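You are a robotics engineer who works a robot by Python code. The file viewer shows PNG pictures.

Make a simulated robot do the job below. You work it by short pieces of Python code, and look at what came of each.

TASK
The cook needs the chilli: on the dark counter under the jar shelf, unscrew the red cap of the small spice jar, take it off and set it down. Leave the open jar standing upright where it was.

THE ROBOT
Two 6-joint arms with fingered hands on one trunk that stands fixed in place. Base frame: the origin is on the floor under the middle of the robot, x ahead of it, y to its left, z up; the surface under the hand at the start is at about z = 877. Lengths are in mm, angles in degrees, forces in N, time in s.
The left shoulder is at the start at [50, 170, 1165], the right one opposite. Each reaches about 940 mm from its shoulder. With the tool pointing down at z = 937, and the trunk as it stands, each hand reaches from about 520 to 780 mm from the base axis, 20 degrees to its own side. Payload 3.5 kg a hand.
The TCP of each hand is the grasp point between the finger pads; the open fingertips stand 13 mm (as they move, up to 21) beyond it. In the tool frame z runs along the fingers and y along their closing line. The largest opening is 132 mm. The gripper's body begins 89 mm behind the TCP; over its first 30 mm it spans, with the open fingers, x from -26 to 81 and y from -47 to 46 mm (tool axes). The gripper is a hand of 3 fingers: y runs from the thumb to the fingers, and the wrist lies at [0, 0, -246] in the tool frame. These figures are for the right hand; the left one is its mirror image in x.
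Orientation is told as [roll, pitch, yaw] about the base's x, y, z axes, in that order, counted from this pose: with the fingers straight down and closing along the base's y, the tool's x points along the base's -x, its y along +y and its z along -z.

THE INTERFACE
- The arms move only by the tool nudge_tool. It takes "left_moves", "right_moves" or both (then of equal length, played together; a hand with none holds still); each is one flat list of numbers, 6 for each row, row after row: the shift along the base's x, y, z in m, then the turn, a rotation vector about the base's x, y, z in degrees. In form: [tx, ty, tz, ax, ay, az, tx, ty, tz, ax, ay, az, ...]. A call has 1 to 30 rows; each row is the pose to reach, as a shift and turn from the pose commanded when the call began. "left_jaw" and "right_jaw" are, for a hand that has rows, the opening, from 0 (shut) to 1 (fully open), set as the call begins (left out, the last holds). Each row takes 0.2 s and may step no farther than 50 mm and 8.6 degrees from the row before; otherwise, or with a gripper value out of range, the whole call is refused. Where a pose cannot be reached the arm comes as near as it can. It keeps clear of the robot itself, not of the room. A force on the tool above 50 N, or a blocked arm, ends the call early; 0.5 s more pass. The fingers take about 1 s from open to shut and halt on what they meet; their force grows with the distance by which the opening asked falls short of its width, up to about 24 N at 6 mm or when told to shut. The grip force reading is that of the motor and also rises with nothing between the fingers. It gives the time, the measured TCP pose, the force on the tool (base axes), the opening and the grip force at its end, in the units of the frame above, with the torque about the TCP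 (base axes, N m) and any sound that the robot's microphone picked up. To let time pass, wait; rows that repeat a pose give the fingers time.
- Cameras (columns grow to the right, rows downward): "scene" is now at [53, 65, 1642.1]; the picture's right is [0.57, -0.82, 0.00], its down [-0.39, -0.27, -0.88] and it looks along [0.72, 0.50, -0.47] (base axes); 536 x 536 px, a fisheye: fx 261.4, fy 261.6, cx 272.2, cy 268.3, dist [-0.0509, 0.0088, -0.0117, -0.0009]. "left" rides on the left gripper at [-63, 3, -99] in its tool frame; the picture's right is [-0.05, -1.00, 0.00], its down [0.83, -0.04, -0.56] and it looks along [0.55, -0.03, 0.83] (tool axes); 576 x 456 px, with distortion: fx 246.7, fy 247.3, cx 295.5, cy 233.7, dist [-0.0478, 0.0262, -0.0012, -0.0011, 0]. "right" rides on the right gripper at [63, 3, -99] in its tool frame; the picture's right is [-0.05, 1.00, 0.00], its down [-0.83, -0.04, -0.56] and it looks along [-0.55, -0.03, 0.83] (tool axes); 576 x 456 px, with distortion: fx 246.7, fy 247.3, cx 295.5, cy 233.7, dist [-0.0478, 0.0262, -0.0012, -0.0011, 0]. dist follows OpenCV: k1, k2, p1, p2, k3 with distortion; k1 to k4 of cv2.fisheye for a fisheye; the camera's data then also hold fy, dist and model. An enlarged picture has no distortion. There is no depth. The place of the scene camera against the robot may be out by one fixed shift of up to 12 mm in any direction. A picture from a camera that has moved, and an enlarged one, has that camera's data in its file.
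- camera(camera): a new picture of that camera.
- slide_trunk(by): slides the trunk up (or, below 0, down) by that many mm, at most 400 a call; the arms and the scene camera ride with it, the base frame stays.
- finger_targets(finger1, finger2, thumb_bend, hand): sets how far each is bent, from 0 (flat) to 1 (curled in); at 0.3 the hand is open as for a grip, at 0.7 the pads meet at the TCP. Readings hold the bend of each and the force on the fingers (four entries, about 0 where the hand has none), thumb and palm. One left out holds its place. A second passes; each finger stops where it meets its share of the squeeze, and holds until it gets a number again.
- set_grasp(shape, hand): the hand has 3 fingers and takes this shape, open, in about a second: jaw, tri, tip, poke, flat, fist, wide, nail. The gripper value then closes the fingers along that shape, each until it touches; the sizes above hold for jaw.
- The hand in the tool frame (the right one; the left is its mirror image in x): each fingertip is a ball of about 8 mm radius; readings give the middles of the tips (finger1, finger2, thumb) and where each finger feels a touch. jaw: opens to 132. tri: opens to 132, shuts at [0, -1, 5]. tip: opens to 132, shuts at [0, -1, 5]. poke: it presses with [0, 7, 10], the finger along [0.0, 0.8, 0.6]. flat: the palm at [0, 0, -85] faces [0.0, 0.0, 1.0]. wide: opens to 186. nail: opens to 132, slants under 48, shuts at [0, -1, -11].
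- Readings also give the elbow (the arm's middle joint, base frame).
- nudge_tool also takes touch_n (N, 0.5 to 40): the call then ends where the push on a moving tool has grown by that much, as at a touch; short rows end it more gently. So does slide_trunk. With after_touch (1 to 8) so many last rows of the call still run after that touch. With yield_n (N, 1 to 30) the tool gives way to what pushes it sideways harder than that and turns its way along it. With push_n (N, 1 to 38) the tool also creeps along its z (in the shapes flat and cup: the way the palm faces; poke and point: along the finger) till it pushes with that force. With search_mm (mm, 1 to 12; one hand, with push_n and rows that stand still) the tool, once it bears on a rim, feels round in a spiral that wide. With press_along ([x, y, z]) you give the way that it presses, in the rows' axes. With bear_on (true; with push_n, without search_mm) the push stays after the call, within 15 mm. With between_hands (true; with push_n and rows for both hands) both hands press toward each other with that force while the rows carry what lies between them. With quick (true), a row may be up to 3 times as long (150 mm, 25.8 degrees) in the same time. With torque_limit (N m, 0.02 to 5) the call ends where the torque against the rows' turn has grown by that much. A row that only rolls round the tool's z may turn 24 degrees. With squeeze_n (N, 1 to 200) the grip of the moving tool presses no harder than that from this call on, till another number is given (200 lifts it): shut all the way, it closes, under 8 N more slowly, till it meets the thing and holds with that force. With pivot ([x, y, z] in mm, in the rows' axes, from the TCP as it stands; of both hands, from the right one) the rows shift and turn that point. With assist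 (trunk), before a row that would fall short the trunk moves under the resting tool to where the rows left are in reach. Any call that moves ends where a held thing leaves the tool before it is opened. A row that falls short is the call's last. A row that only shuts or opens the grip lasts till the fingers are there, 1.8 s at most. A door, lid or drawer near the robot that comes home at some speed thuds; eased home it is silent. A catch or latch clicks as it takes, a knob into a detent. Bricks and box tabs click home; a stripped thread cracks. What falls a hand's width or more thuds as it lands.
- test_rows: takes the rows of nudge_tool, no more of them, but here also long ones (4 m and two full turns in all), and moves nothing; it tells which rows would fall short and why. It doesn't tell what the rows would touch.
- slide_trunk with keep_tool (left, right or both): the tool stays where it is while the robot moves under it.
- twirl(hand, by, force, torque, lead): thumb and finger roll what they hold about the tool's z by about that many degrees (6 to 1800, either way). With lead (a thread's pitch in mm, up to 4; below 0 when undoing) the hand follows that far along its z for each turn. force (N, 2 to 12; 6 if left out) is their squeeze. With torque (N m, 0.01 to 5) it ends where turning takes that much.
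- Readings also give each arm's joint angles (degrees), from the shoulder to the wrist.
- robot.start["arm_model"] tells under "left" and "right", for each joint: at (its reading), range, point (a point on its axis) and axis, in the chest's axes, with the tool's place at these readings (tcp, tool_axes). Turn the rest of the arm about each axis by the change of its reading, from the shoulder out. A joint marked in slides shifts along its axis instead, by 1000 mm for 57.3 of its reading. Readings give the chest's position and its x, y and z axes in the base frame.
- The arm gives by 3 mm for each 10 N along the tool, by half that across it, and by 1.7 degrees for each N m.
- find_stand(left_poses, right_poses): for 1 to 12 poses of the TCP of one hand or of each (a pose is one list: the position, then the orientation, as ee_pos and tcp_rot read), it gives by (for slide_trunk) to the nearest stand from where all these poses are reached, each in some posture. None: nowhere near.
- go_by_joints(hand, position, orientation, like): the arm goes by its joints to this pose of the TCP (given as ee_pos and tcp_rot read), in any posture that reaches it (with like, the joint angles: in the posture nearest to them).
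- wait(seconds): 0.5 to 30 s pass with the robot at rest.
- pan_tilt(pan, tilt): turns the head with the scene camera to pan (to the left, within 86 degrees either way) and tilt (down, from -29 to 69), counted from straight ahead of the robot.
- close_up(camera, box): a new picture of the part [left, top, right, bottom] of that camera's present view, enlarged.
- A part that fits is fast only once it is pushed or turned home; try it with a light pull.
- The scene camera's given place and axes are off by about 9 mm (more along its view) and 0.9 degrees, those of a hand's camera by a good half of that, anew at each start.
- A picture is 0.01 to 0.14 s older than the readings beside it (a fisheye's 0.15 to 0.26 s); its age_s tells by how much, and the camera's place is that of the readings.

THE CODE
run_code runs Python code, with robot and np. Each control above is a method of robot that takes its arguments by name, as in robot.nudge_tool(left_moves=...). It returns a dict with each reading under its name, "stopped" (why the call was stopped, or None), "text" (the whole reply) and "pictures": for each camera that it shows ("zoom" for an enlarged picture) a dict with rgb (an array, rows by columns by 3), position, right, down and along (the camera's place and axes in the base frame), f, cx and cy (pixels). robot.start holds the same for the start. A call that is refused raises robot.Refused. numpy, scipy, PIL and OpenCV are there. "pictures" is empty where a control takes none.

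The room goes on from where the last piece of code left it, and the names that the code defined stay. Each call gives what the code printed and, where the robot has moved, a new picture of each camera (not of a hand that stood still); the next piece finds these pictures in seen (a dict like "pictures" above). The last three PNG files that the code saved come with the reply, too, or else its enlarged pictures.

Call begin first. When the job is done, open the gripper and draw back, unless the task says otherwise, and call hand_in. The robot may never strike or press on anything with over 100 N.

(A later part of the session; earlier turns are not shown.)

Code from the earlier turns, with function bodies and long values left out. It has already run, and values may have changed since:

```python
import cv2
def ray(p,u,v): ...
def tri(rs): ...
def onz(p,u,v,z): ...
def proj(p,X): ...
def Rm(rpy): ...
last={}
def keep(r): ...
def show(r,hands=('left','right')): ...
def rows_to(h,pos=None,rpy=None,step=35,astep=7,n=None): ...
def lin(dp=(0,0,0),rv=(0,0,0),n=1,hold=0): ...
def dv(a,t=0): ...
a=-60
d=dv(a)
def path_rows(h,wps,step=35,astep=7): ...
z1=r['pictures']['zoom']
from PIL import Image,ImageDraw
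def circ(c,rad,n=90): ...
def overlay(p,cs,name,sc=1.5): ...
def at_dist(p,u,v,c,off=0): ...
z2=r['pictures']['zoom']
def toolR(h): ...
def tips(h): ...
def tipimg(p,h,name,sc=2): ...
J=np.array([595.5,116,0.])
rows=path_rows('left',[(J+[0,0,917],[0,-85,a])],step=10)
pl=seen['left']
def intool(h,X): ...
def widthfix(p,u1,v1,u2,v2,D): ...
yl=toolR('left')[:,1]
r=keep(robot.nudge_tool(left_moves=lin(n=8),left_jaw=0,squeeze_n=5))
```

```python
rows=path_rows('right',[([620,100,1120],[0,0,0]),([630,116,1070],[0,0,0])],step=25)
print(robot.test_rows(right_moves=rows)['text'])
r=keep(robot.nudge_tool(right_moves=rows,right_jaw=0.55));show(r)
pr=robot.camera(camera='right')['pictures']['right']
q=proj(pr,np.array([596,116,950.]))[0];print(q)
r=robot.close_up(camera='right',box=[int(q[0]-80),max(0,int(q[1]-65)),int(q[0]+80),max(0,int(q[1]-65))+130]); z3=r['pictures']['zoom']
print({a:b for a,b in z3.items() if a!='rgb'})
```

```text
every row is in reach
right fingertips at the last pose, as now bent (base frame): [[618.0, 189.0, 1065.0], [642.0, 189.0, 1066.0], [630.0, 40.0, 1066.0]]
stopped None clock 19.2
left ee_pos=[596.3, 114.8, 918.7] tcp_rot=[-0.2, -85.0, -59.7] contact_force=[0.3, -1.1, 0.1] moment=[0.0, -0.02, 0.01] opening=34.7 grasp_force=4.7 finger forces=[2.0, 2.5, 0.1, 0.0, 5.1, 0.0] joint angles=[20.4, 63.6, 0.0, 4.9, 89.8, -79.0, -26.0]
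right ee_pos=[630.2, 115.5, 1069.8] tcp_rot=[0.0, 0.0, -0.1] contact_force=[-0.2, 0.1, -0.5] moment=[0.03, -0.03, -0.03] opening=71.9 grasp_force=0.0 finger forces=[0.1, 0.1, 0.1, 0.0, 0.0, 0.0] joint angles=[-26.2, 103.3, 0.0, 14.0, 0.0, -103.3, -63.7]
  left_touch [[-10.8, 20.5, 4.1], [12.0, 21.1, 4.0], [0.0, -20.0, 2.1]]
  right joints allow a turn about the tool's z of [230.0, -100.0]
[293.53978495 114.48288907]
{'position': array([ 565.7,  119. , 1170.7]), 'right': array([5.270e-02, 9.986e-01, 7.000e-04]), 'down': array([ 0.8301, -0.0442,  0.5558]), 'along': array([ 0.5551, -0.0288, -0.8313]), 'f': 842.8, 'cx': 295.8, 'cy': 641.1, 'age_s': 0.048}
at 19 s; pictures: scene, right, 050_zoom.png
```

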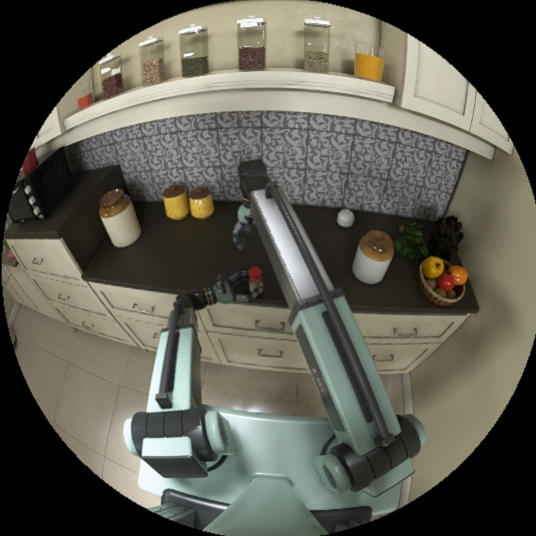

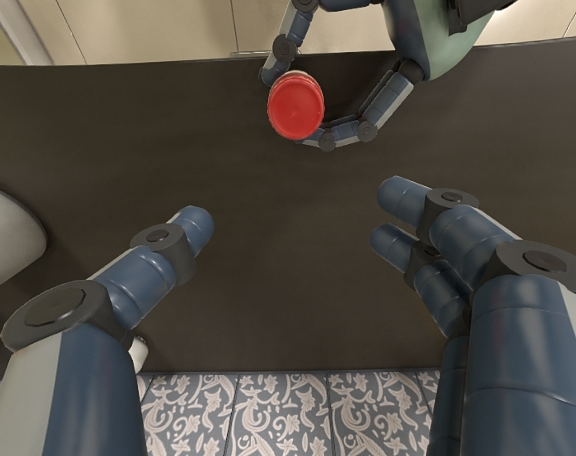

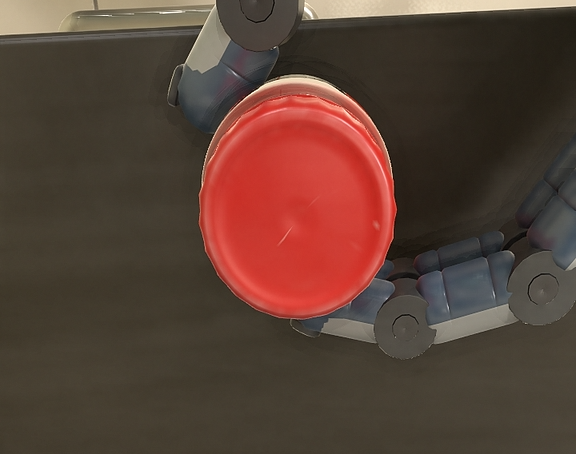

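```python
def fitc(P):
    P=np.array(P)[:,:2];A=np.c_[2*P,np.ones(len(P))];x=np.linalg.lstsq(A,(P**2).sum(1),rcond=None)[0];return x[:2],np.sqrt(x[2]+x[0]**2+x[1]**2)
def redmask(p):
    x=p['rgb'].astype(float);return (x[...,0]>1.9*x[...,1])&(x[...,0]>110)
pts=[onz(z3,*uv,981) for uv in[(199,210),(396,208),(297,318),(225,280),(368,285),(297,108)]]
cc,rad=fitc(pts);print(cc,rad,intool('left',[cc[0],cc[1],918]))
print(tips('left'),proj(z3,tips('left')))
pr=seen['right'];print(tips('right'),proj(pr,tips('right')))
tipimg(z3,'left','t1.png');tipimg(pr,'right','t2.png')
```

```text
[589.51139459 118.29296599] 19.472882348201985 [ 1.25869338 -4.12111315 -6.34098511]
[[621.90076249 121.88853612 929.95049401]
 [622.55632211 124.93103979 907.06352364]
 [574.87148407  98.32762405 918.60234907]] [[316.49287852 322.98845007]
 [325.18103892 306.08431882]
 [216.17518702 125.88311497]]
[[ 617.877686    160.02157429 1065.        ]
 [ 642.87642619  159.27794215 1065.7       ]
 [ 630.02233304   71.00024231 1066.3       ]] [[387.8351937  197.04953911]
 [379.52896992 241.14486653]
 [207.05001935 228.67532517]]
at 19 s; pictures: t1.png, t2.png
```

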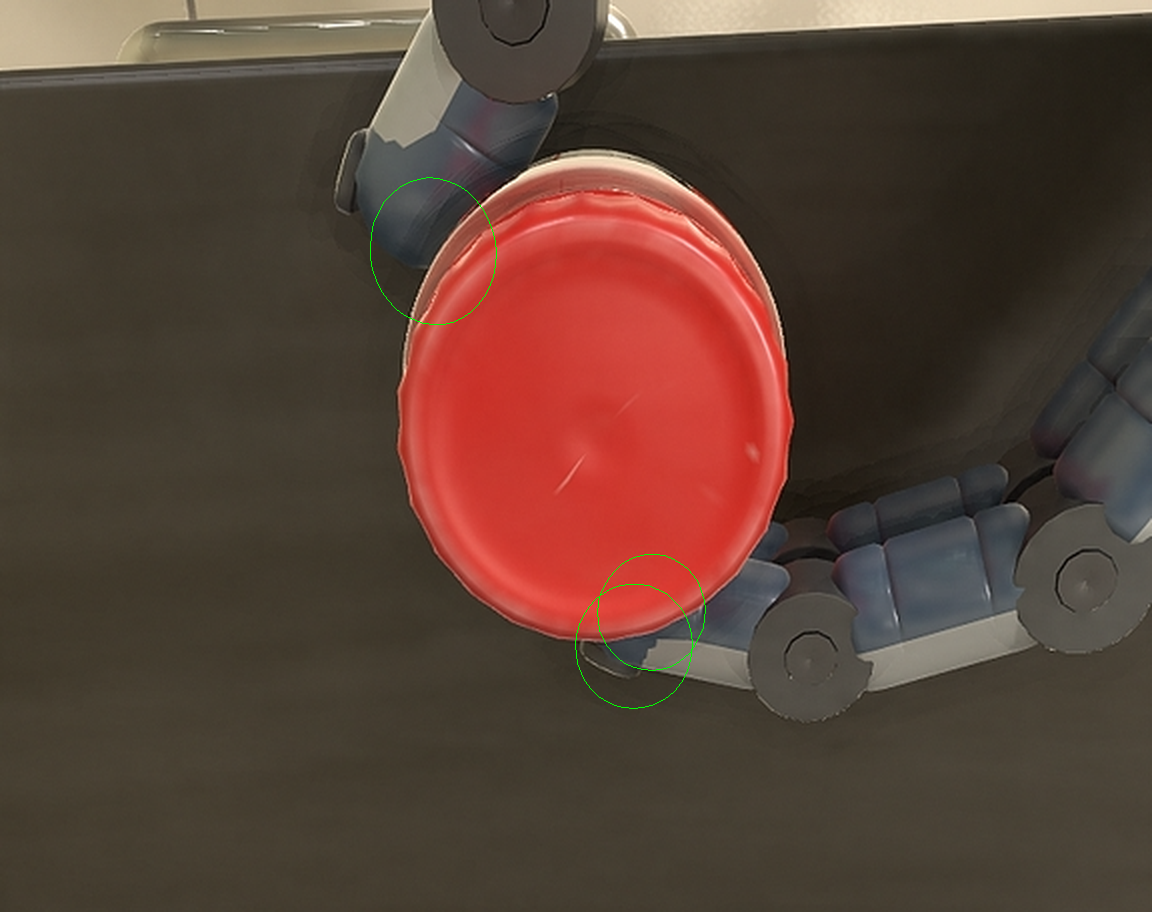

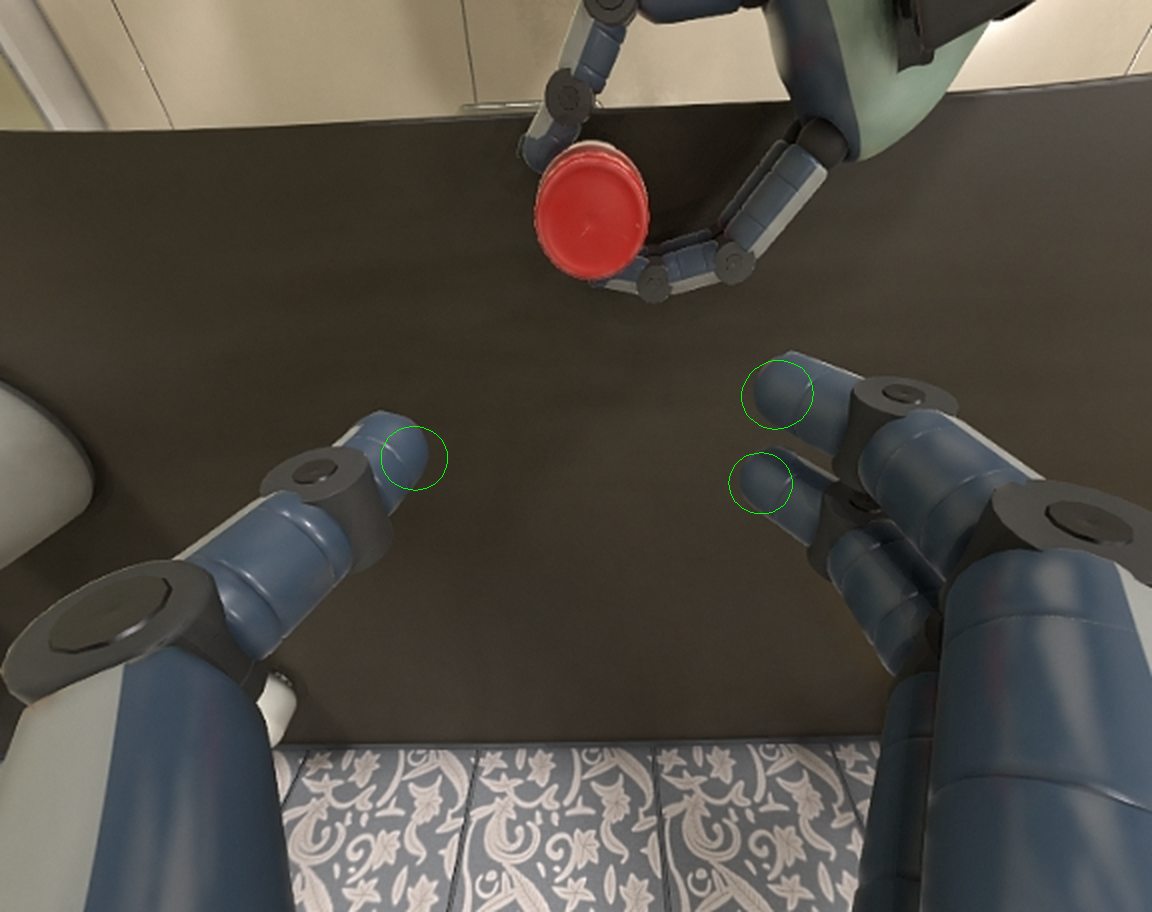

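```python
r=keep(robot.nudge_tool(left_moves=lin(n=3),left_jaw=0.40));show(r,['left'])
r=keep(robot.nudge_tool(left_moves=lin(-4*d,n=2,hold=1)));show(r,['left'])
r=keep(robot.nudge_tool(left_moves=lin(n=6),left_jaw=0,squeeze_n=5));show(r,['left']);print(r['left_fingertips'])
r=keep(robot.nudge_tool(left_moves=lin(n=5),left_jaw=0,squeeze_n=200));show(r,['left']);print(r['left_fingertips'])
r=robot.close_up(camera='right',box=[213,49,373,179]); z4=r['pictures']['zoom']
```

```text
stopped None clock 20.6
left ee_pos=[596.3, 115.1, 918.6] tcp_rot=[-0.3, -85.0, -59.6] contact_force=[0.0, 0.2, -0.2] moment=[-0.02, 0.0, -0.01] opening=52.2 grasp_force=0.1 finger forces=[0.1, 0.0, 0.1, 0.0, 0.0, 0.1] joint angles=[20.4, 63.6, 0.0, 4.9, 89.8, -79.1, -26.0]
  left_mean force [-0.01, -0.4, 0.12]
  right_mean force [-0.23, -0.13, -0.07]
  left joints allow a turn about the tool's z of [140.0, -190.0]
stopped None clock 21.4
left ee_pos=[596.5, 119.8, 918.1] tcp_rot=[-0.3, -85.0, -59.6] contact_force=[0.0, 0.1, 0.1] moment=[0.0, 0.01, -0.02] opening=52.2 grasp_force=0.1 finger forces=[0.1, 0.1, 0.0, 0.1, 0.0, 0.1] joint angles=[20.9, 63.6, 0.0, 4.9, 89.6, -79.5, -26.0]
  left joints allow a turn about the tool's z of [140.0, -190.0]
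stopped None clock 23.1
left ee_pos=[596.5, 119.8, 918.2] tcp_rot=[-0.2, -85.1, -59.9] contact_force=[-0.5, -1.6, -0.1] moment=[-0.03, 0.02, 0.01] opening=36.9 grasp_force=4.8 finger forces=[2.1, 2.5, 0.0, 0.0, 4.8, 0.0] joint angles=[20.9, 63.6, 0.0, 4.9, 89.5, -79.5, -26.0]
  left_mean force [-0.22, -0.23, -0.18]
  left_touch [[-11.0, 20.9, 4.2], [11.5, 20.8, 4.2], [-0.3, -21.3, 2.3]]
  right_mean force [-0.02, 0.09, -0.03]
  left joints allow a turn about the tool's z of [140.0, -190.0]
[[-12.6, 26.8, 5.2], [12.2, 27.0, 4.5], [-0.1, -27.9, 3.9]]
stopped None clock 24.2
left ee_pos=[596.5, 119.7, 918.2] tcp_rot=[-0.3, -85.0, -59.6] contact_force=[-0.7, -0.2, -0.6] moment=[-0.01, 0.0, -0.02] opening=36.2 grasp_force=23.4 finger forces=[11.4, 11.8, 0.0, 0.1, 22.9, 0.0] joint angles=[20.9, 63.6, 0.0, 4.9, 89.6, -79.5, -26.0]
  left_mean force [-0.11, -0.63, -0.02]
  left_touch [[-10.5, 21.5, 4.7], [12.7, 20.7, 4.1], [0.2, -20.8, 1.6]]
  right_mean force [0.17, 0.11, 0.05]
  left joints allow a turn about the tool's z of [140.0, -190.0]
[[-11.9, 25.4, 5.6], [11.8, 25.9, 5.1], [0.2, -25.9, 4.6]]
at 24 s; pictures: scene, left, 056_zoom.png
```

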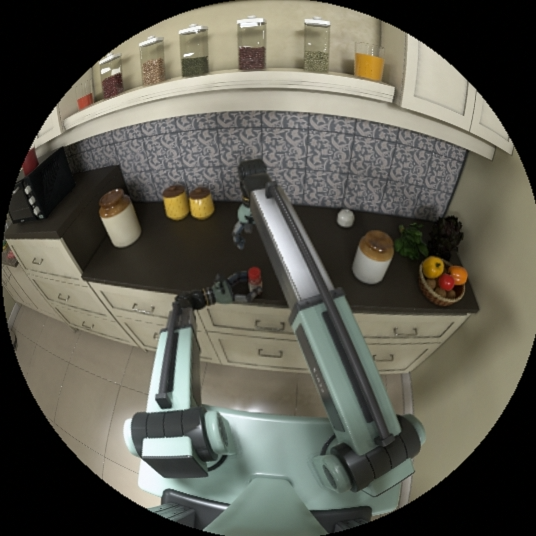

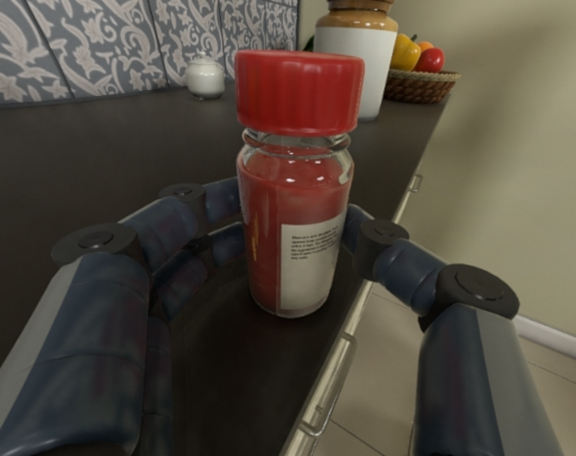

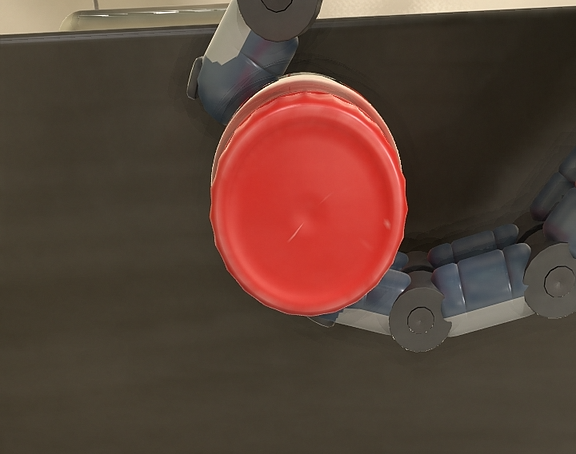

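```python
C=np.array([595,120.5,0])
r=keep(robot.nudge_tool(right_moves=rows_to('right',C+[0,0,1035],[0,0,0],step=12)));show(r,['right'])
def capshot():
    pr=robot.camera(camera='right')['pictures']['right']
    q=proj(pr,C+[0,0,981])[0]
    return robot.close_up(camera='right',box=[int(q[0]-70),max(0,int(q[1]-55)),int(q[0]+70),max(0,int(q[1]-55))+110])['pictures']['zoom']
za=capshot();pa=np.array(last['right_ee_pos'])
r=keep(robot.nudge_tool(right_moves=lin(rv=(0,0,-180),n=12,hold=1)));show(r,['right'])
zb=capshot();pb=np.array(last['right_ee_pos'])
def capfit(p,z=980):
    m=redmask(p).astype(np.uint8);m=cv2.morphologyEx(m,cv2.MORPH_OPEN,np.ones((5,5),np.uint8))
    cs,_=cv2.findContours(m,cv2.RETR_EXTERNAL,cv2.CHAIN_APPROX_NONE);c=max(cs,key=cv2.contourArea)[:,0]
    top=c[:,1].min();bot=c[:,1].max()
    c=c[c[:,1]>top+0.55*(bot-top)]
    return fitc([onz(p,u,v,z) for u,v in c[::4]])
print(capfit(za),pa,capfit(zb),pb)
```

```text
stopped None clock 25.6
right ee_pos=[594.2, 120.8, 1036.3] tcp_rot=[0.0, -0.1, -0.1] contact_force=[0.5, 0.2, 0.1] moment=[-0.01, -0.01, 0.01] opening=71.9 grasp_force=0.1 finger forces=[0.0, 0.1, 0.0, 0.0, 0.0, 0.0] joint angles=[-28.1, 100.8, 0.0, 11.9, 0.0, -100.7, -61.9]
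  left_touch [[-11.1, 20.4, 4.7], [12.2, 20.9, 3.8], [-0.5, -20.6, 0.8]]
  right joints allow a turn about the tool's z of [230.0, -110.0]
stopped None clock 28.5
right ee_pos=[593.8, 120.1, 1036.0] tcp_rot=[0.2, -0.2, -179.8] contact_force=[-1.1, -0.7, -0.1] moment=[0.0, 0.01, -0.02] opening=72.0 grasp_force=0.1 finger forces=[0.0, 0.1, 0.0, 0.1, 0.0, 0.0] joint angles=[-28.0, 100.8, 0.0, 11.9, 0.0, -101.1, 117.8]
  left_touch [[-10.9, 20.9, 3.4], [13.1, 20.5, 4.5], [0.0, -19.5, 2.1]]
  right joints allow a turn about the tool's z of [50.0, -290.0]
(array([592.30785403, 117.85848021]), np.float64(19.93992784123267)) [ 594.2  120.8 1036.3] (array([598.75545126, 121.12271062]), np.float64(19.601436816070805)) [ 593.8  120.1 1036. ]
at 29 s; pictures: scene, right, 060_zoom.png, 063_zoom.png
```

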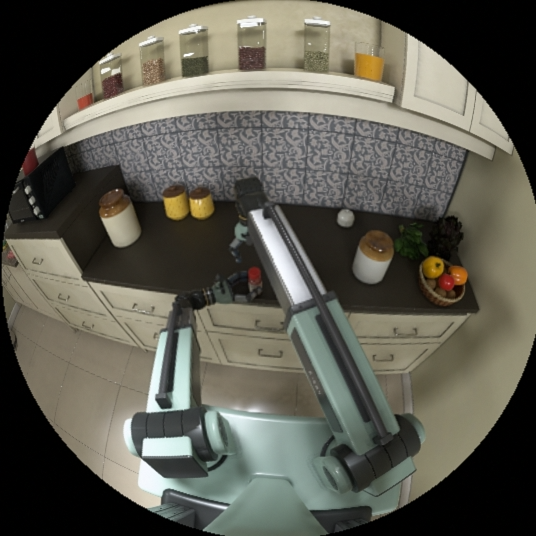

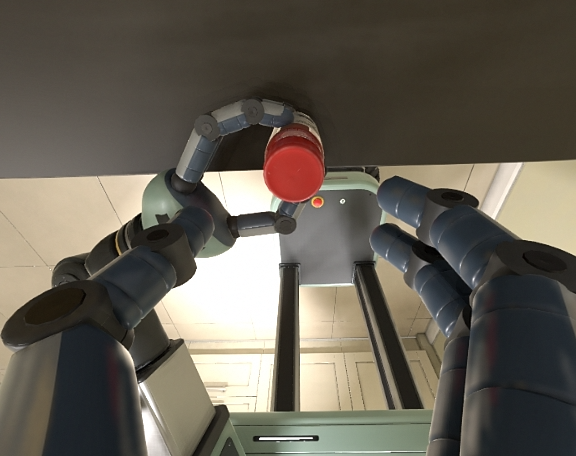

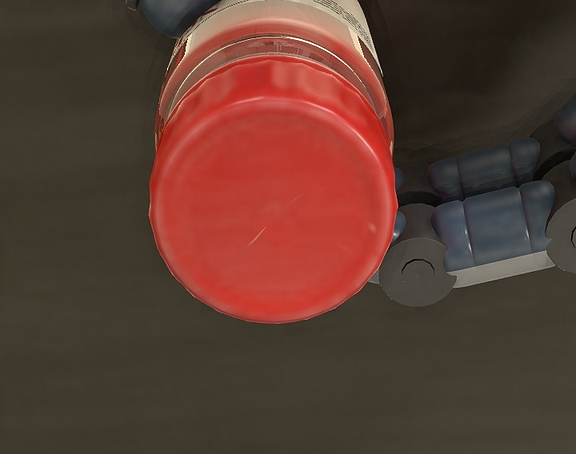

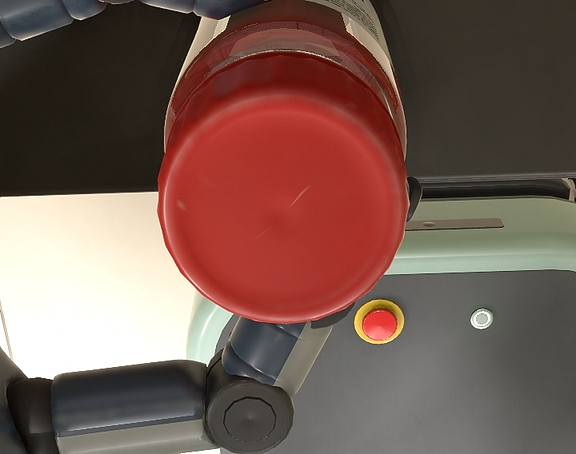

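```python
C=np.array([595.5,119.5,0])
r=keep(robot.nudge_tool(right_moves=rows_to('right',C+[0,0,1010],[0,0,150],step=10)));show(r,['right'])
r=keep(robot.nudge_tool(right_moves=rows_to('right',C+[0,0,979],[0,0,150],step=6)+[],touch_n=3,right_jaw=0.47));show(r)
print(tips('right'))
r=robot.close_up(camera='left',box=[170,0,430,200])
r=robot.close_up(camera='scene',box=[205,225,305,325])
```

```text
stopped None clock 30.0
right ee_pos=[596.0, 119.1, 1008.7] tcp_rot=[-0.3, 0.0, 149.7] contact_force=[0.5, 0.6, 0.5] moment=[-0.03, 0.02, 0.01] opening=72.0 grasp_force=0.0 finger forces=[0.1, 0.0, 0.0, 0.0, 0.0, 0.1] joint angles=[-27.9, 98.5, 0.0, 11.7, 0.2, -98.3, 148.1]
  left_touch [[-11.1, 21.0, 2.9], [12.4, 21.2, 3.7], [0.3, -21.3, 2.1]]
  right joints allow a turn about the tool's z of [20.0, -320.0]
stopped None clock 31.7
left ee_pos=[596.5, 119.9, 918.2] tcp_rot=[0.0, -84.9, -59.9] contact_force=[0.1, -0.3, 0.3] moment=[0.0, 0.0, -0.04] opening=35.8 grasp_force=23.2 finger forces=[11.4, 11.7, 0.1, 0.0, 22.3, 0.0] joint angles=[20.9, 63.6, 0.0, 4.9, 89.5, -79.5, -26.0]
right ee_pos=[595.8, 120.2, 980.2] tcp_rot=[0.4, 0.1, 150.4] contact_force=[0.7, -0.1, 0.7] moment=[0.01, 0.01, 0.01] opening=61.5 grasp_force=0.1 finger forces=[0.1, 0.0, 0.1, 0.0, 0.0, 0.1] joint angles=[-28.1, 95.7, 0.0, 11.6, -0.3, -95.9, 147.6]
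  left_touch [[-10.1, 21.1, 3.1], [12.5, 21.0, 3.9], [-0.1, -20.6, 1.7]]
  right joints allow a turn about the tool's z of [20.0, -320.0]
[[587.13507059  80.23209572 975.79368344]
 [566.23996282  92.44076521 974.94937283]
 [615.67343295 154.76177881 975.42191372]]
at 32 s; pictures: scene, right, 067_zoom.png, 068_zoom.png
```

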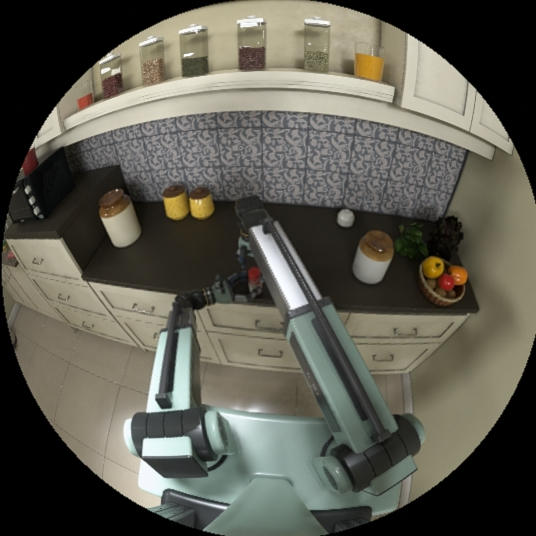

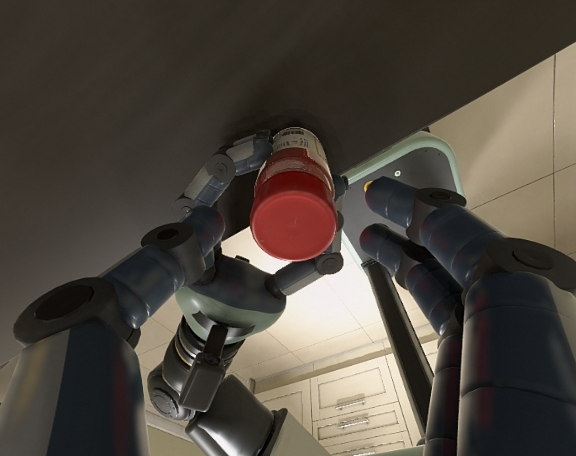

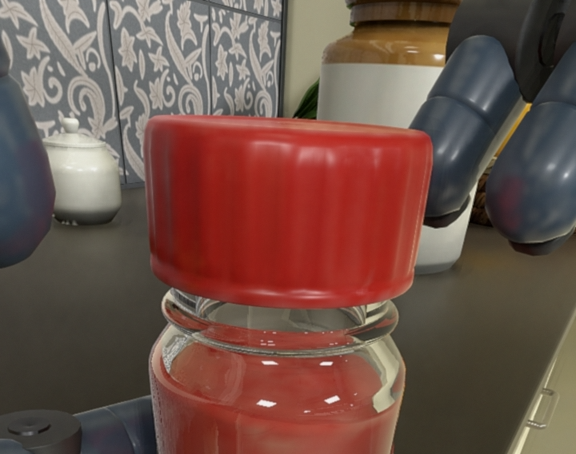

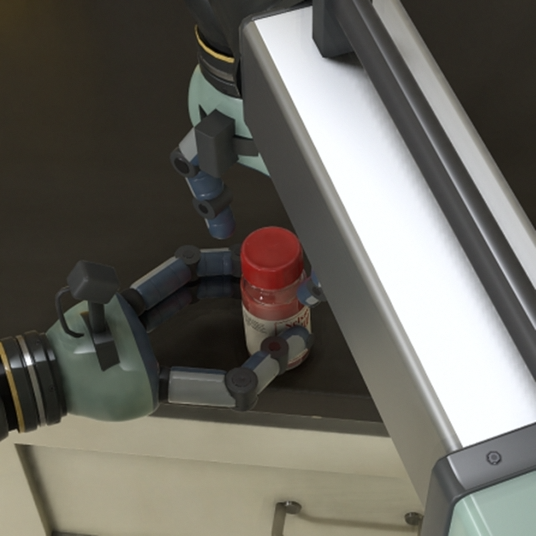

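```python
r=keep(robot.nudge_tool(right_moves=lin((0,0,-1),n=1,hold=7),right_jaw=0,squeeze_n=5));show(r)
T=tips('right');print(T,fitc(T),r['right_fingertips'])
r=robot.close_up(camera='left',box=[170,0,430,200])
```

```text
stopped None clock 33.6
left ee_pos=[596.4, 119.8, 918.2] tcp_rot=[1.2, -84.9, -61.0] contact_force=[-0.1, -0.4, 0.5] moment=[0.03, -0.06, 0.02] opening=36.1 grasp_force=23.7 finger forces=[10.9, 11.5, 0.1, 0.0, 22.5, 0.0] joint angles=[20.8, 63.6, 0.0, 4.8, 89.5, -79.5, -26.1]
right ee_pos=[596.8, 120.7, 977.6] tcp_rot=[0.4, 0.1, 150.4] contact_force=[1.9, 0.2, -0.2] moment=[0.02, -0.03, 0.0] opening=30.8 grasp_force=5.4 finger forces=[1.9, 1.9, 0.1, 0.1, 5.1, 0.1] joint angles=[-28.0, 95.6, 0.0, 11.6, -0.3, -95.7, 147.6]
  left_mean force [-0.16, -0.38, 0.06]
  left_touch [[-11.0, 21.3, 3.4], [12.1, 20.9, 4.0], [0.1, -21.2, 1.9]]
  right_mean force [0.4, 0.14, 0.17]
  right_touch [[9.0, 17.8, 5.3], [-9.5, 18.1, 5.9], [0.0, -17.8, 4.3]]
  right joints allow a turn about the tool's z of [20.0, -320.0]
[[594.71369857  93.32342826 972.7936848 ]
 [574.72688296 105.71980441 973.64636315]
 [608.7927968  142.60584731 973.32487679]] (array([597.001173  , 119.32221981]), np.float64(26.099227986214206)) [[11.7, 24.8, 5.0], [-11.8, 23.9, 4.1], [-0.4, -25.0, 4.1]]
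at 34 s; pictures: scene, right, 071_zoom.png
```

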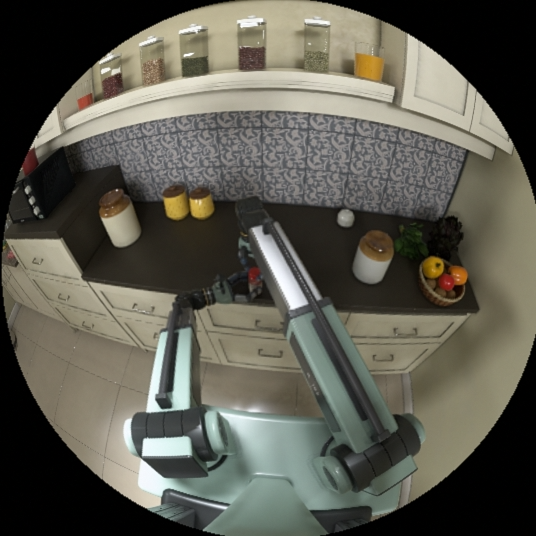

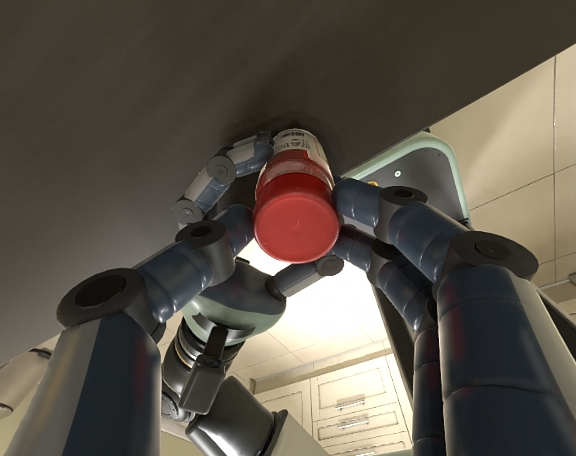

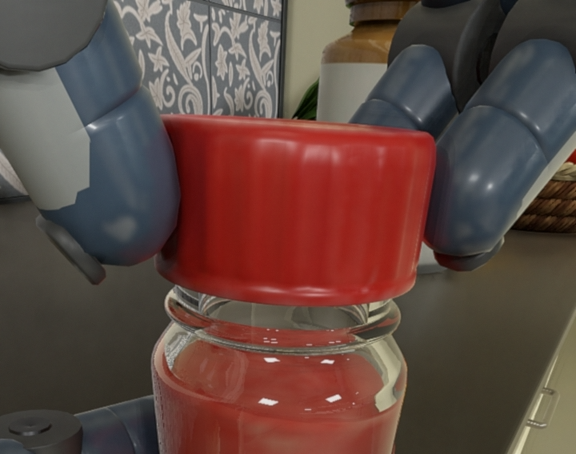

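```python
r=keep(robot.nudge_tool(right_moves=lin(n=4),right_jaw=0,squeeze_n=200));show(r)
l0=robot.camera(camera='left')['pictures']['left']
def piv(): return [float(x) for x in toolR('right')@np.array([0,1.1,0])]
for i in range(3):
    r=keep(robot.nudge_tool(right_moves=lin(rv=(0,0,8),n=4,hold=2),pivot=piv(),torque_limit=1.5));show(r)
r=robot.close_up(camera='left',box=[120,20,480,330])
```

```text
stopped None clock 34.5
left ee_pos=[596.4, 119.6, 918.2] tcp_rot=[1.6, -84.9, -61.4] contact_force=[-0.8, -0.7, -0.2] moment=[0.06, -0.08, -0.02] opening=35.9 grasp_force=24.3 finger forces=[10.8, 11.5, 0.1, 0.0, 22.8, 0.0] joint angles=[20.8, 63.6, 0.0, 4.8, 89.5, -79.4, -26.1]
right ee_pos=[596.7, 120.6, 977.2] tcp_rot=[0.4, 0.1, 150.4] contact_force=[1.6, 1.4, 0.8] moment=[0.0, 0.02, -0.02] opening=30.0 grasp_force=23.7 finger forces=[11.5, 11.4, 0.0, 0.1, 24.0, 0.0] joint angles=[-28.0, 95.6, 0.0, 11.6, -0.3, -95.7, 147.6]
  left_mean force [-0.69, -1.02, 0.34]
  left_touch [[-10.8, 20.3, 3.5], [11.0, 20.8, 3.7], [-0.1, -21.0, 2.0]]
  right_mean force [0.78, 1.08, 0.03]
  right_touch [[8.3, 18.0, 5.2], [-9.2, 18.3, 5.0], [0.2, -16.7, 4.4]]
  right joints allow a turn about the tool's z of [20.0, -320.0]
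stopped None clock 36.0
left ee_pos=[596.6, 119.9, 918.3] tcp_rot=[0.8, -84.9, -60.2] contact_force=[0.4, -1.7, 0.4] moment=[0.06, -0.05, 0.24] opening=35.5 grasp_force=23.8 finger forces=[10.4, 11.3, 0.1, 0.0, 24.6, 0.0] joint angles=[20.8, 63.5, 0.0, 4.7, 89.8, -79.0, -26.1]
right ee_pos=[595.8, 120.5, 977.9] tcp_rot=[0.4, 0.0, 157.6] contact_force=[-0.5, 0.8, 0.1] moment=[-0.01, -0.01, -0.27] opening=30.0 grasp_force=24.0 finger forces=[11.4, 12.5, 0.0, 0.0, 24.5, 0.0] joint angles=[-28.0, 95.6, 0.0, 11.5, -0.3, -95.8, 140.4]
  left_mean force [-0.03, -1.26, 0.43]
  left_touch [[-10.6, 19.4, 3.4], [12.0, 20.0, 3.2], [-0.3, -21.7, 1.2]]
  right_mean force [0.42, 1.11, 0.02]
  right_touch [[10.1, 16.9, 4.8], [-9.5, 17.7, 5.3], [-0.3, -16.9, 3.8]]
  right joints allow a turn about the tool's z of [30.0, -310.0]
stopped None clock 37.3
left ee_pos=[597.0, 120.0, 918.3] tcp_rot=[-0.6, -85.0, -58.4] contact_force=[1.0, -0.5, 0.3] moment=[0.01, 0.02, 0.5] opening=35.0 grasp_force=23.5 finger forces=[10.4, 11.3, 0.0, 0.0, 24.3, 0.1] joint angles=[20.8, 63.4, 0.0, 4.7, 90.0, -78.6, -26.1]
right ee_pos=[595.5, 119.7, 978.6] tcp_rot=[0.3, 0.3, 165.6] contact_force=[-1.4, 0.1, -0.7] moment=[0.03, 0.07, -0.51] opening=29.8 grasp_force=24.1 finger forces=[10.8, 14.6, 0.0, 0.0, 24.6, 0.0] joint angles=[-28.1, 95.6, 0.0, 11.5, -0.4, -95.5, 132.5]
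  left_mean force [1.27, -0.84, 1.12]
  left_touch [[-11.7, 19.4, 3.7], [11.4, 18.5, 3.7], [0.0, -22.7, 2.0]]
  right_mean force [-1.22, 0.49, 0.22]
  right_touch [[10.5, 18.7, 5.4], [-8.1, 18.7, 4.9], [-1.9, -17.0, 4.2]]
  right joints allow a turn about the tool's z of [40.0, -300.0]
stopped None clock 38.6
left ee_pos=[597.0, 119.8, 918.3] tcp_rot=[-1.2, -84.9, -57.9] contact_force=[2.2, -1.2, 1.5] moment=[-0.03, 0.06, 0.56] opening=35.0 grasp_force=23.8 finger forces=[10.7, 11.2, 0.0, 0.0, 24.7, 0.0] joint angles=[20.7, 63.4, 0.0, 4.7, 90.0, -78.6, -26.0]
right ee_pos=[595.0, 120.2, 978.5] tcp_rot=[0.3, 0.1, 173.5] contact_force=[-1.7, 0.7, -0.1] moment=[-0.02, 0.0, -0.57] opening=29.8 grasp_force=23.4 finger forces=[10.8, 14.8, 0.0, 0.1, 24.7, 0.0] joint angles=[-28.1, 95.6, 0.0, 11.5, -0.3, -95.7, 124.7]
  left_mean force [1.98, -0.76, 1.23]
  left_touch [[-11.7, 18.2, 3.6], [10.6, 19.1, 3.2], [-0.3, -22.8, 2.3]]
  right_mean force [-2.17, 0.44, 0.05]
  right_touch [[10.2, 19.2, 5.8], [-9.5, 19.0, 5.0], [-0.3, -16.2, 3.7]]
  right joints allow a turn about the tool's z of [40.0, -290.0]
at 39 s; pictures: scene, right, left, 078_zoom.png
```

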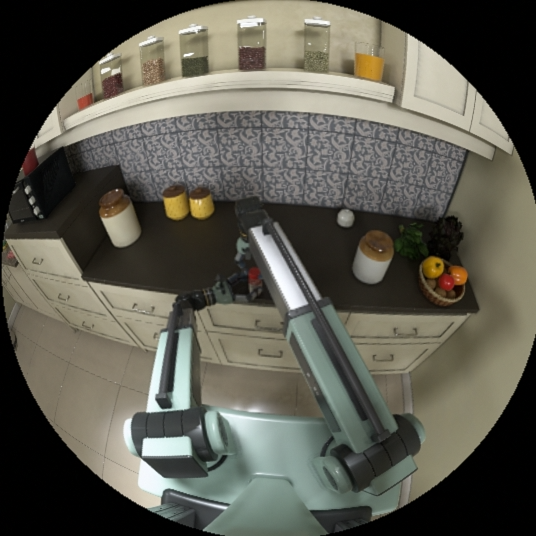

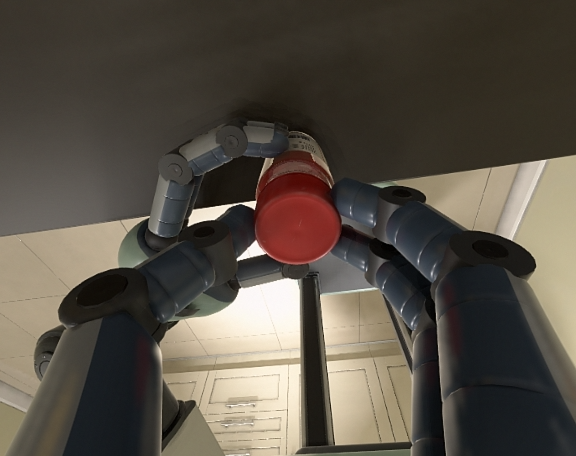

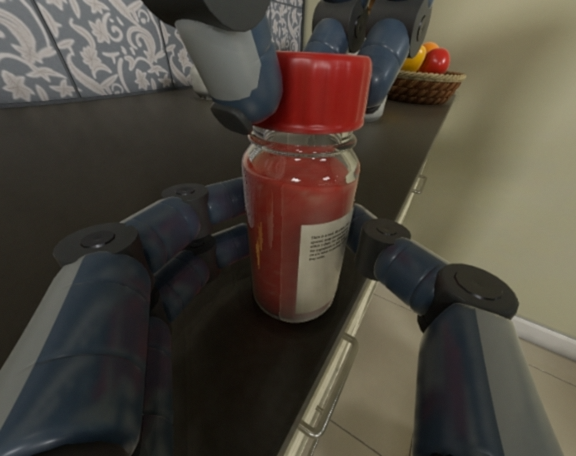

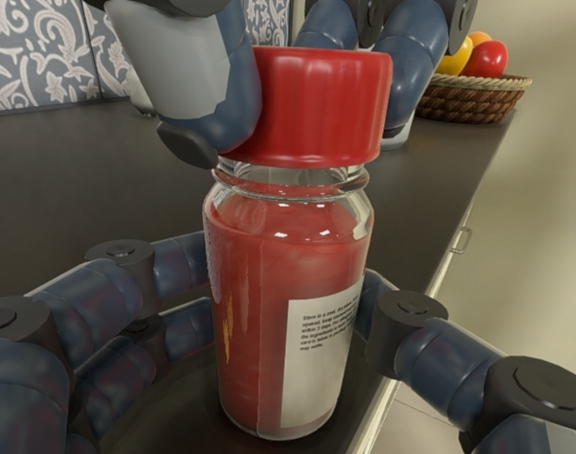

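```python
def shots():
    a_=robot.close_up(camera='left',box=[200,30,420,330])['pictures']['zoom']['rgb']
    b_=robot.close_up(camera='right',box=[220,110,380,280])['pictures']['zoom']['rgb']
    return np.hstack([a_,b_])
s1=shots()
r=keep(robot.nudge_tool(right_moves=lin(rv=(0,0,8),n=4,hold=2),pivot=piv(),torque_limit=1.5));show(r)
s2=shots()
Image.fromarray(np.vstack([s1,s2])).save('cmp.png')
```

```text
stopped None clock 40.0
left ee_pos=[596.6, 119.8, 918.4] tcp_rot=[-0.4, -84.9, -59.1] contact_force=[0.2, -1.8, 1.4] moment=[0.03, -0.03, 0.25] opening=35.1 grasp_force=24.3 finger forces=[10.6, 11.0, 0.0, 0.0, 23.2, 0.1] joint angles=[20.8, 63.5, 0.0, 4.8, 89.8, -79.0, -26.0]
right ee_pos=[594.0, 121.2, 979.2] tcp_rot=[0.2, -0.2, -178.2] contact_force=[0.1, 1.8, 0.6] moment=[0.05, 0.01, -0.25] opening=29.7 grasp_force=23.9 finger forces=[10.8, 12.7, 0.1, 0.1, 23.8, 0.0] joint angles=[-28.1, 95.6, 0.0, 11.5, -0.1, -95.8, 116.3]
  left_mean force [0.31, -1.03, 1.04]
  left_touch [[-10.9, 18.8, 4.5], [11.3, 18.8, 4.0], [0.3, -22.7, 1.4]]
  right_mean force [-0.89, 1.17, -0.04]
  right_touch [[9.6, 18.0, 4.5], [-9.7, 18.3, 5.1], [0.2, -17.2, 3.7]]
  right joints allow a turn about the tool's z of [50.0, -280.0]
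at 40 s; pictures: scene, right, cmp.png
```

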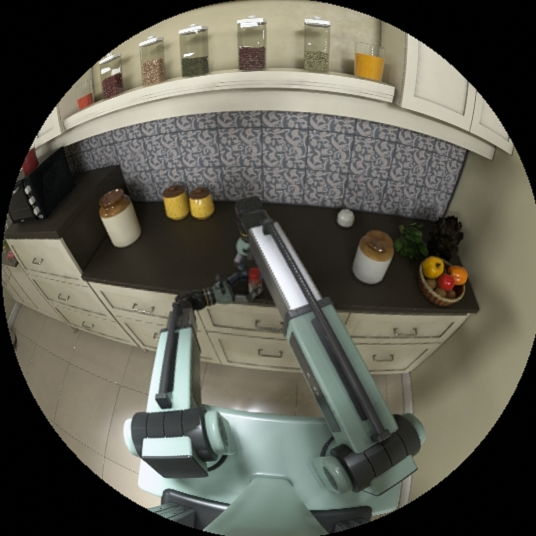

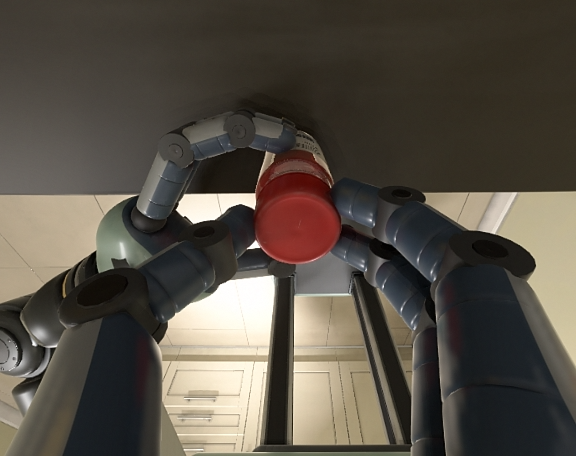

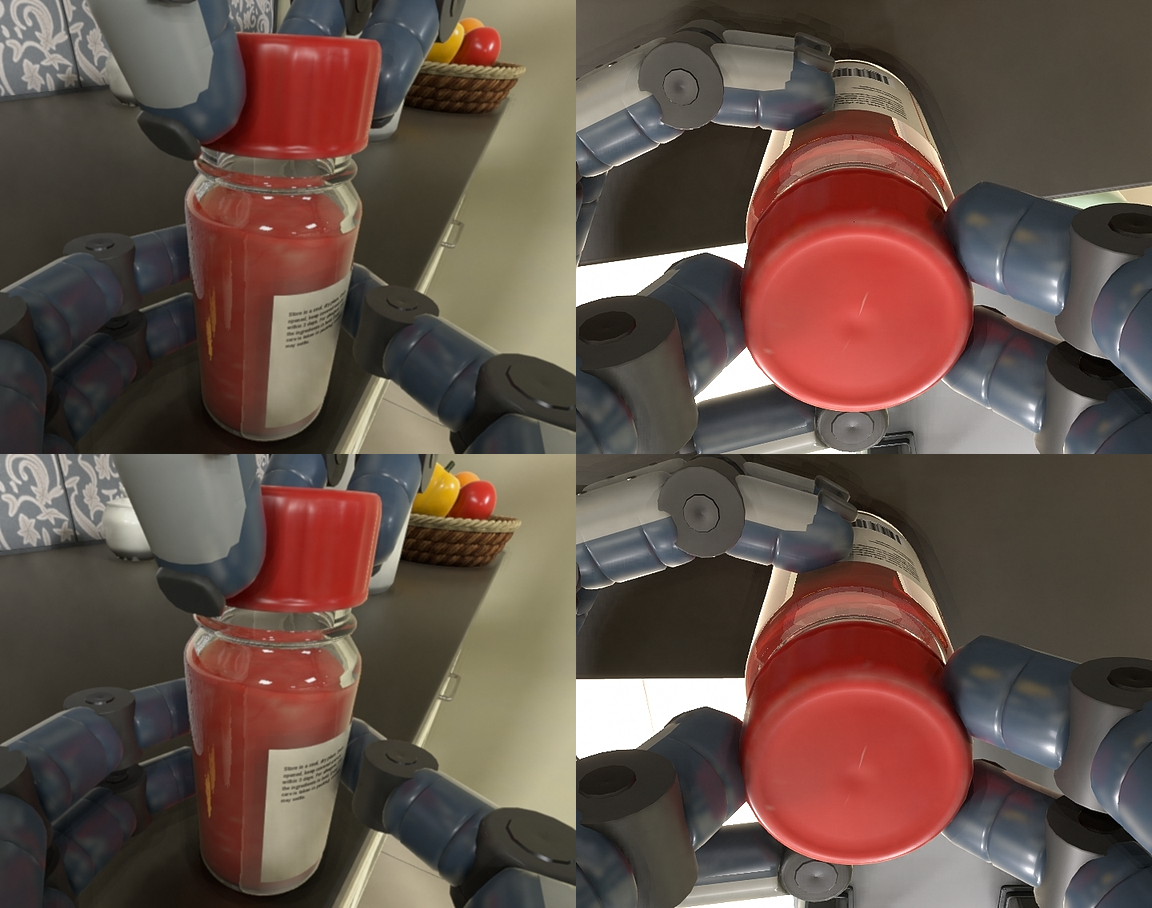

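```python
turned=32
def step(deg=30,up=0.25,n=5):
    global turned
    F=np.array(last.get('right_mean force',last['right_contact_force']))
    dp=np.clip(np.array([0.2*F[0],0.2*F[1],up+0.25*(F[2]+1.0)]),-1.5,1.5)
    r=keep(robot.nudge_tool(right_moves=lin(dp,rv=(0,0,deg),n=n,hold=2),pivot=piv(),torque_limit=0.8))
    turned+=deg
    print(turned,r['stopped'],r['right_ee_pos'],r['right_tcp_rot'],'F',r.get('right_mean force'),'M',r['right_moment'],'| L',r['left_ee_pos'],r.get('left_mean force'),r['left_opening'],r['right_opening'],[ (k,r[k]) for k in r if 'sound' in k or 'hear' in k])
    return r
for i in range(4):
    r=step()
    if r['stopped'] or np.linalg.norm(r.get('right_mean force',[0,0,0]))>8: break
Image.fromarray(shots()).save('cmp.png')
```

```text
62 None [594.3, 120.5, 978.7] [-0.2, 0.2, -147.6] F [0.29, 2.37, -0.51] M [0.08, -0.01, -0.05] | L [596.5, 119.4, 918.4] [-0.42, -2.55, 0.96] 35.1 29.8 []
92 None [593.5, 120.7, 979.2] [0.0, 0.0, -117.7] F [0.21, 0.86, -0.56] M [0.03, -0.03, -0.04] | L [596.5, 119.8, 918.3] [0.07, -1.22, 0.2] 35.1 29.8 []
122 None [594.6, 119.7, 979.4] [0.0, 0.1, -87.7] F [-1.01, 0.3, -1.63] M [0.03, 0.02, -0.05] | L [596.7, 119.8, 918.3] [0.69, -0.75, 0.73] 35.0 29.8 []
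152 None [594.6, 121.0, 981.4] [0.3, 0.2, -58.0] F [0.58, 0.31, -2.27] M [0.04, -0.04, -0.05] | L [596.4, 120.1, 918.3] [-0.49, 0.05, 0.86] 35.0 29.8 []
at 46 s; pictures: scene, right, cmp.png
```

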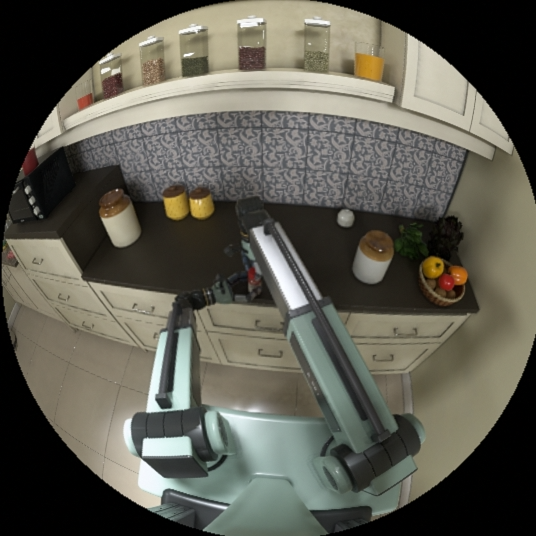

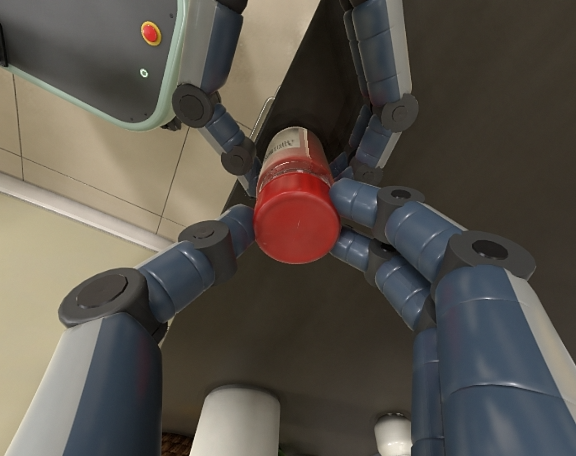

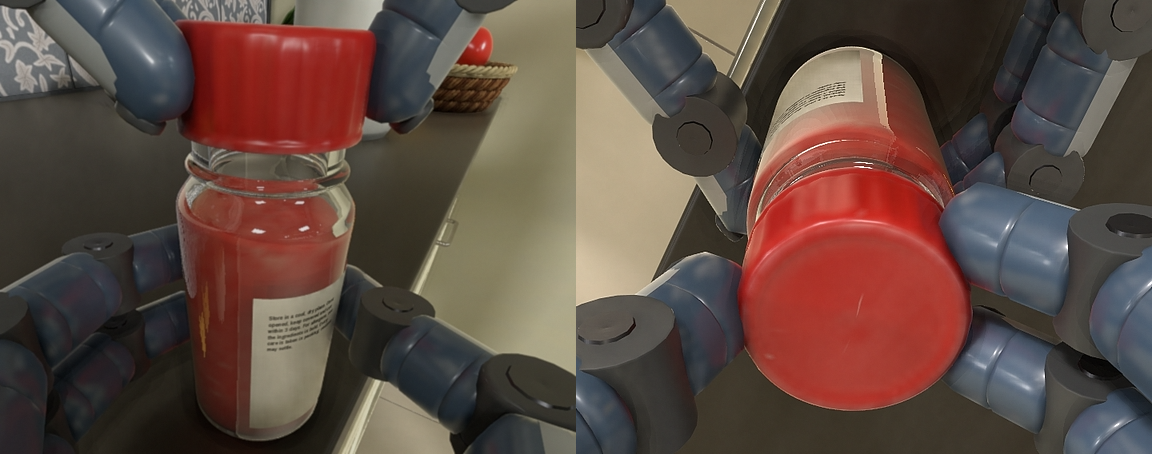

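```python
for i in range(5):
    r=step()
    if r['stopped'] or np.linalg.norm(r.get('right_mean force',[0,0,0]))>8: break
show(r,['right'])
Image.fromarray(shots()).save('cmp.png')
```

```text
182 None [594.5, 119.3, 980.1] [0.2, -0.1, -27.8] F [-0.12, 0.4, -0.59] M [0.05, 0.03, -0.05] | L [596.6, 119.9, 918.2] [0.48, -0.55, 0.35] 35.0 30.1 []
212 None [595.0, 119.3, 980.5] [0.2, 0.0, 2.1] F [0.01, 1.08, -2.32] M [0.04, 0.01, -0.04] | L [596.7, 119.8, 918.2] [0.31, -1.17, 0.41] 35.0 30.1 []
242 None [595.5, 119.5, 980.1] [0.5, 0.1, 32.3] F [-0.2, 0.91, -0.93] M [0.0, -0.01, -0.02] | L [596.5, 119.8, 918.2] [-0.12, -0.73, 0.07] 35.0 29.5 []
272 None [596.9, 121.7, 980.5] [0.1, 0.0, 62.2] F [-0.9, 0.19, 0.5] M [0.02, 0.04, -0.05] | L [596.6, 120.0, 918.2] [0.58, 0.07, 0.31] 35.0 29.5 []
302 None [596.9, 121.7, 980.8] [0.2, 0.1, 92.5] F [0.06, 0.3, 0.03] M [0.02, -0.01, -0.02] | L [596.5, 119.9, 918.2] [0.26, 0.15, 0.65] 35.0 29.5 []
stopped None clock 53.8
right ee_pos=[596.9, 121.7, 980.8] tcp_rot=[0.2, 0.1, 92.5] contact_force=[0.3, -0.4, 0.2] moment=[0.02, -0.01, -0.02] opening=29.5 grasp_force=23.7 finger forces=[11.7, 11.8, 0.0, 0.1, 22.5, 0.0] joint angles=[-28.0, 95.8, 0.0, 11.6, 0.0, -96.0, -154.4]
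  left_mean force [0.26, 0.15, 0.65]
  left_touch [[-10.7, 19.0, 4.1], [12.2, 20.1, 4.3], [-0.6, -21.0, 0.2]]
  right_mean force [0.06, 0.3, 0.03]
  right_touch [[9.3, 17.6, 5.1], [-9.3, 17.8, 4.6], [-0.6, -18.1, 4.0]]
  right joints allow a turn about the tool's z of [320.0, -10.0]
at 54 s; pictures: scene, right, cmp.png
```

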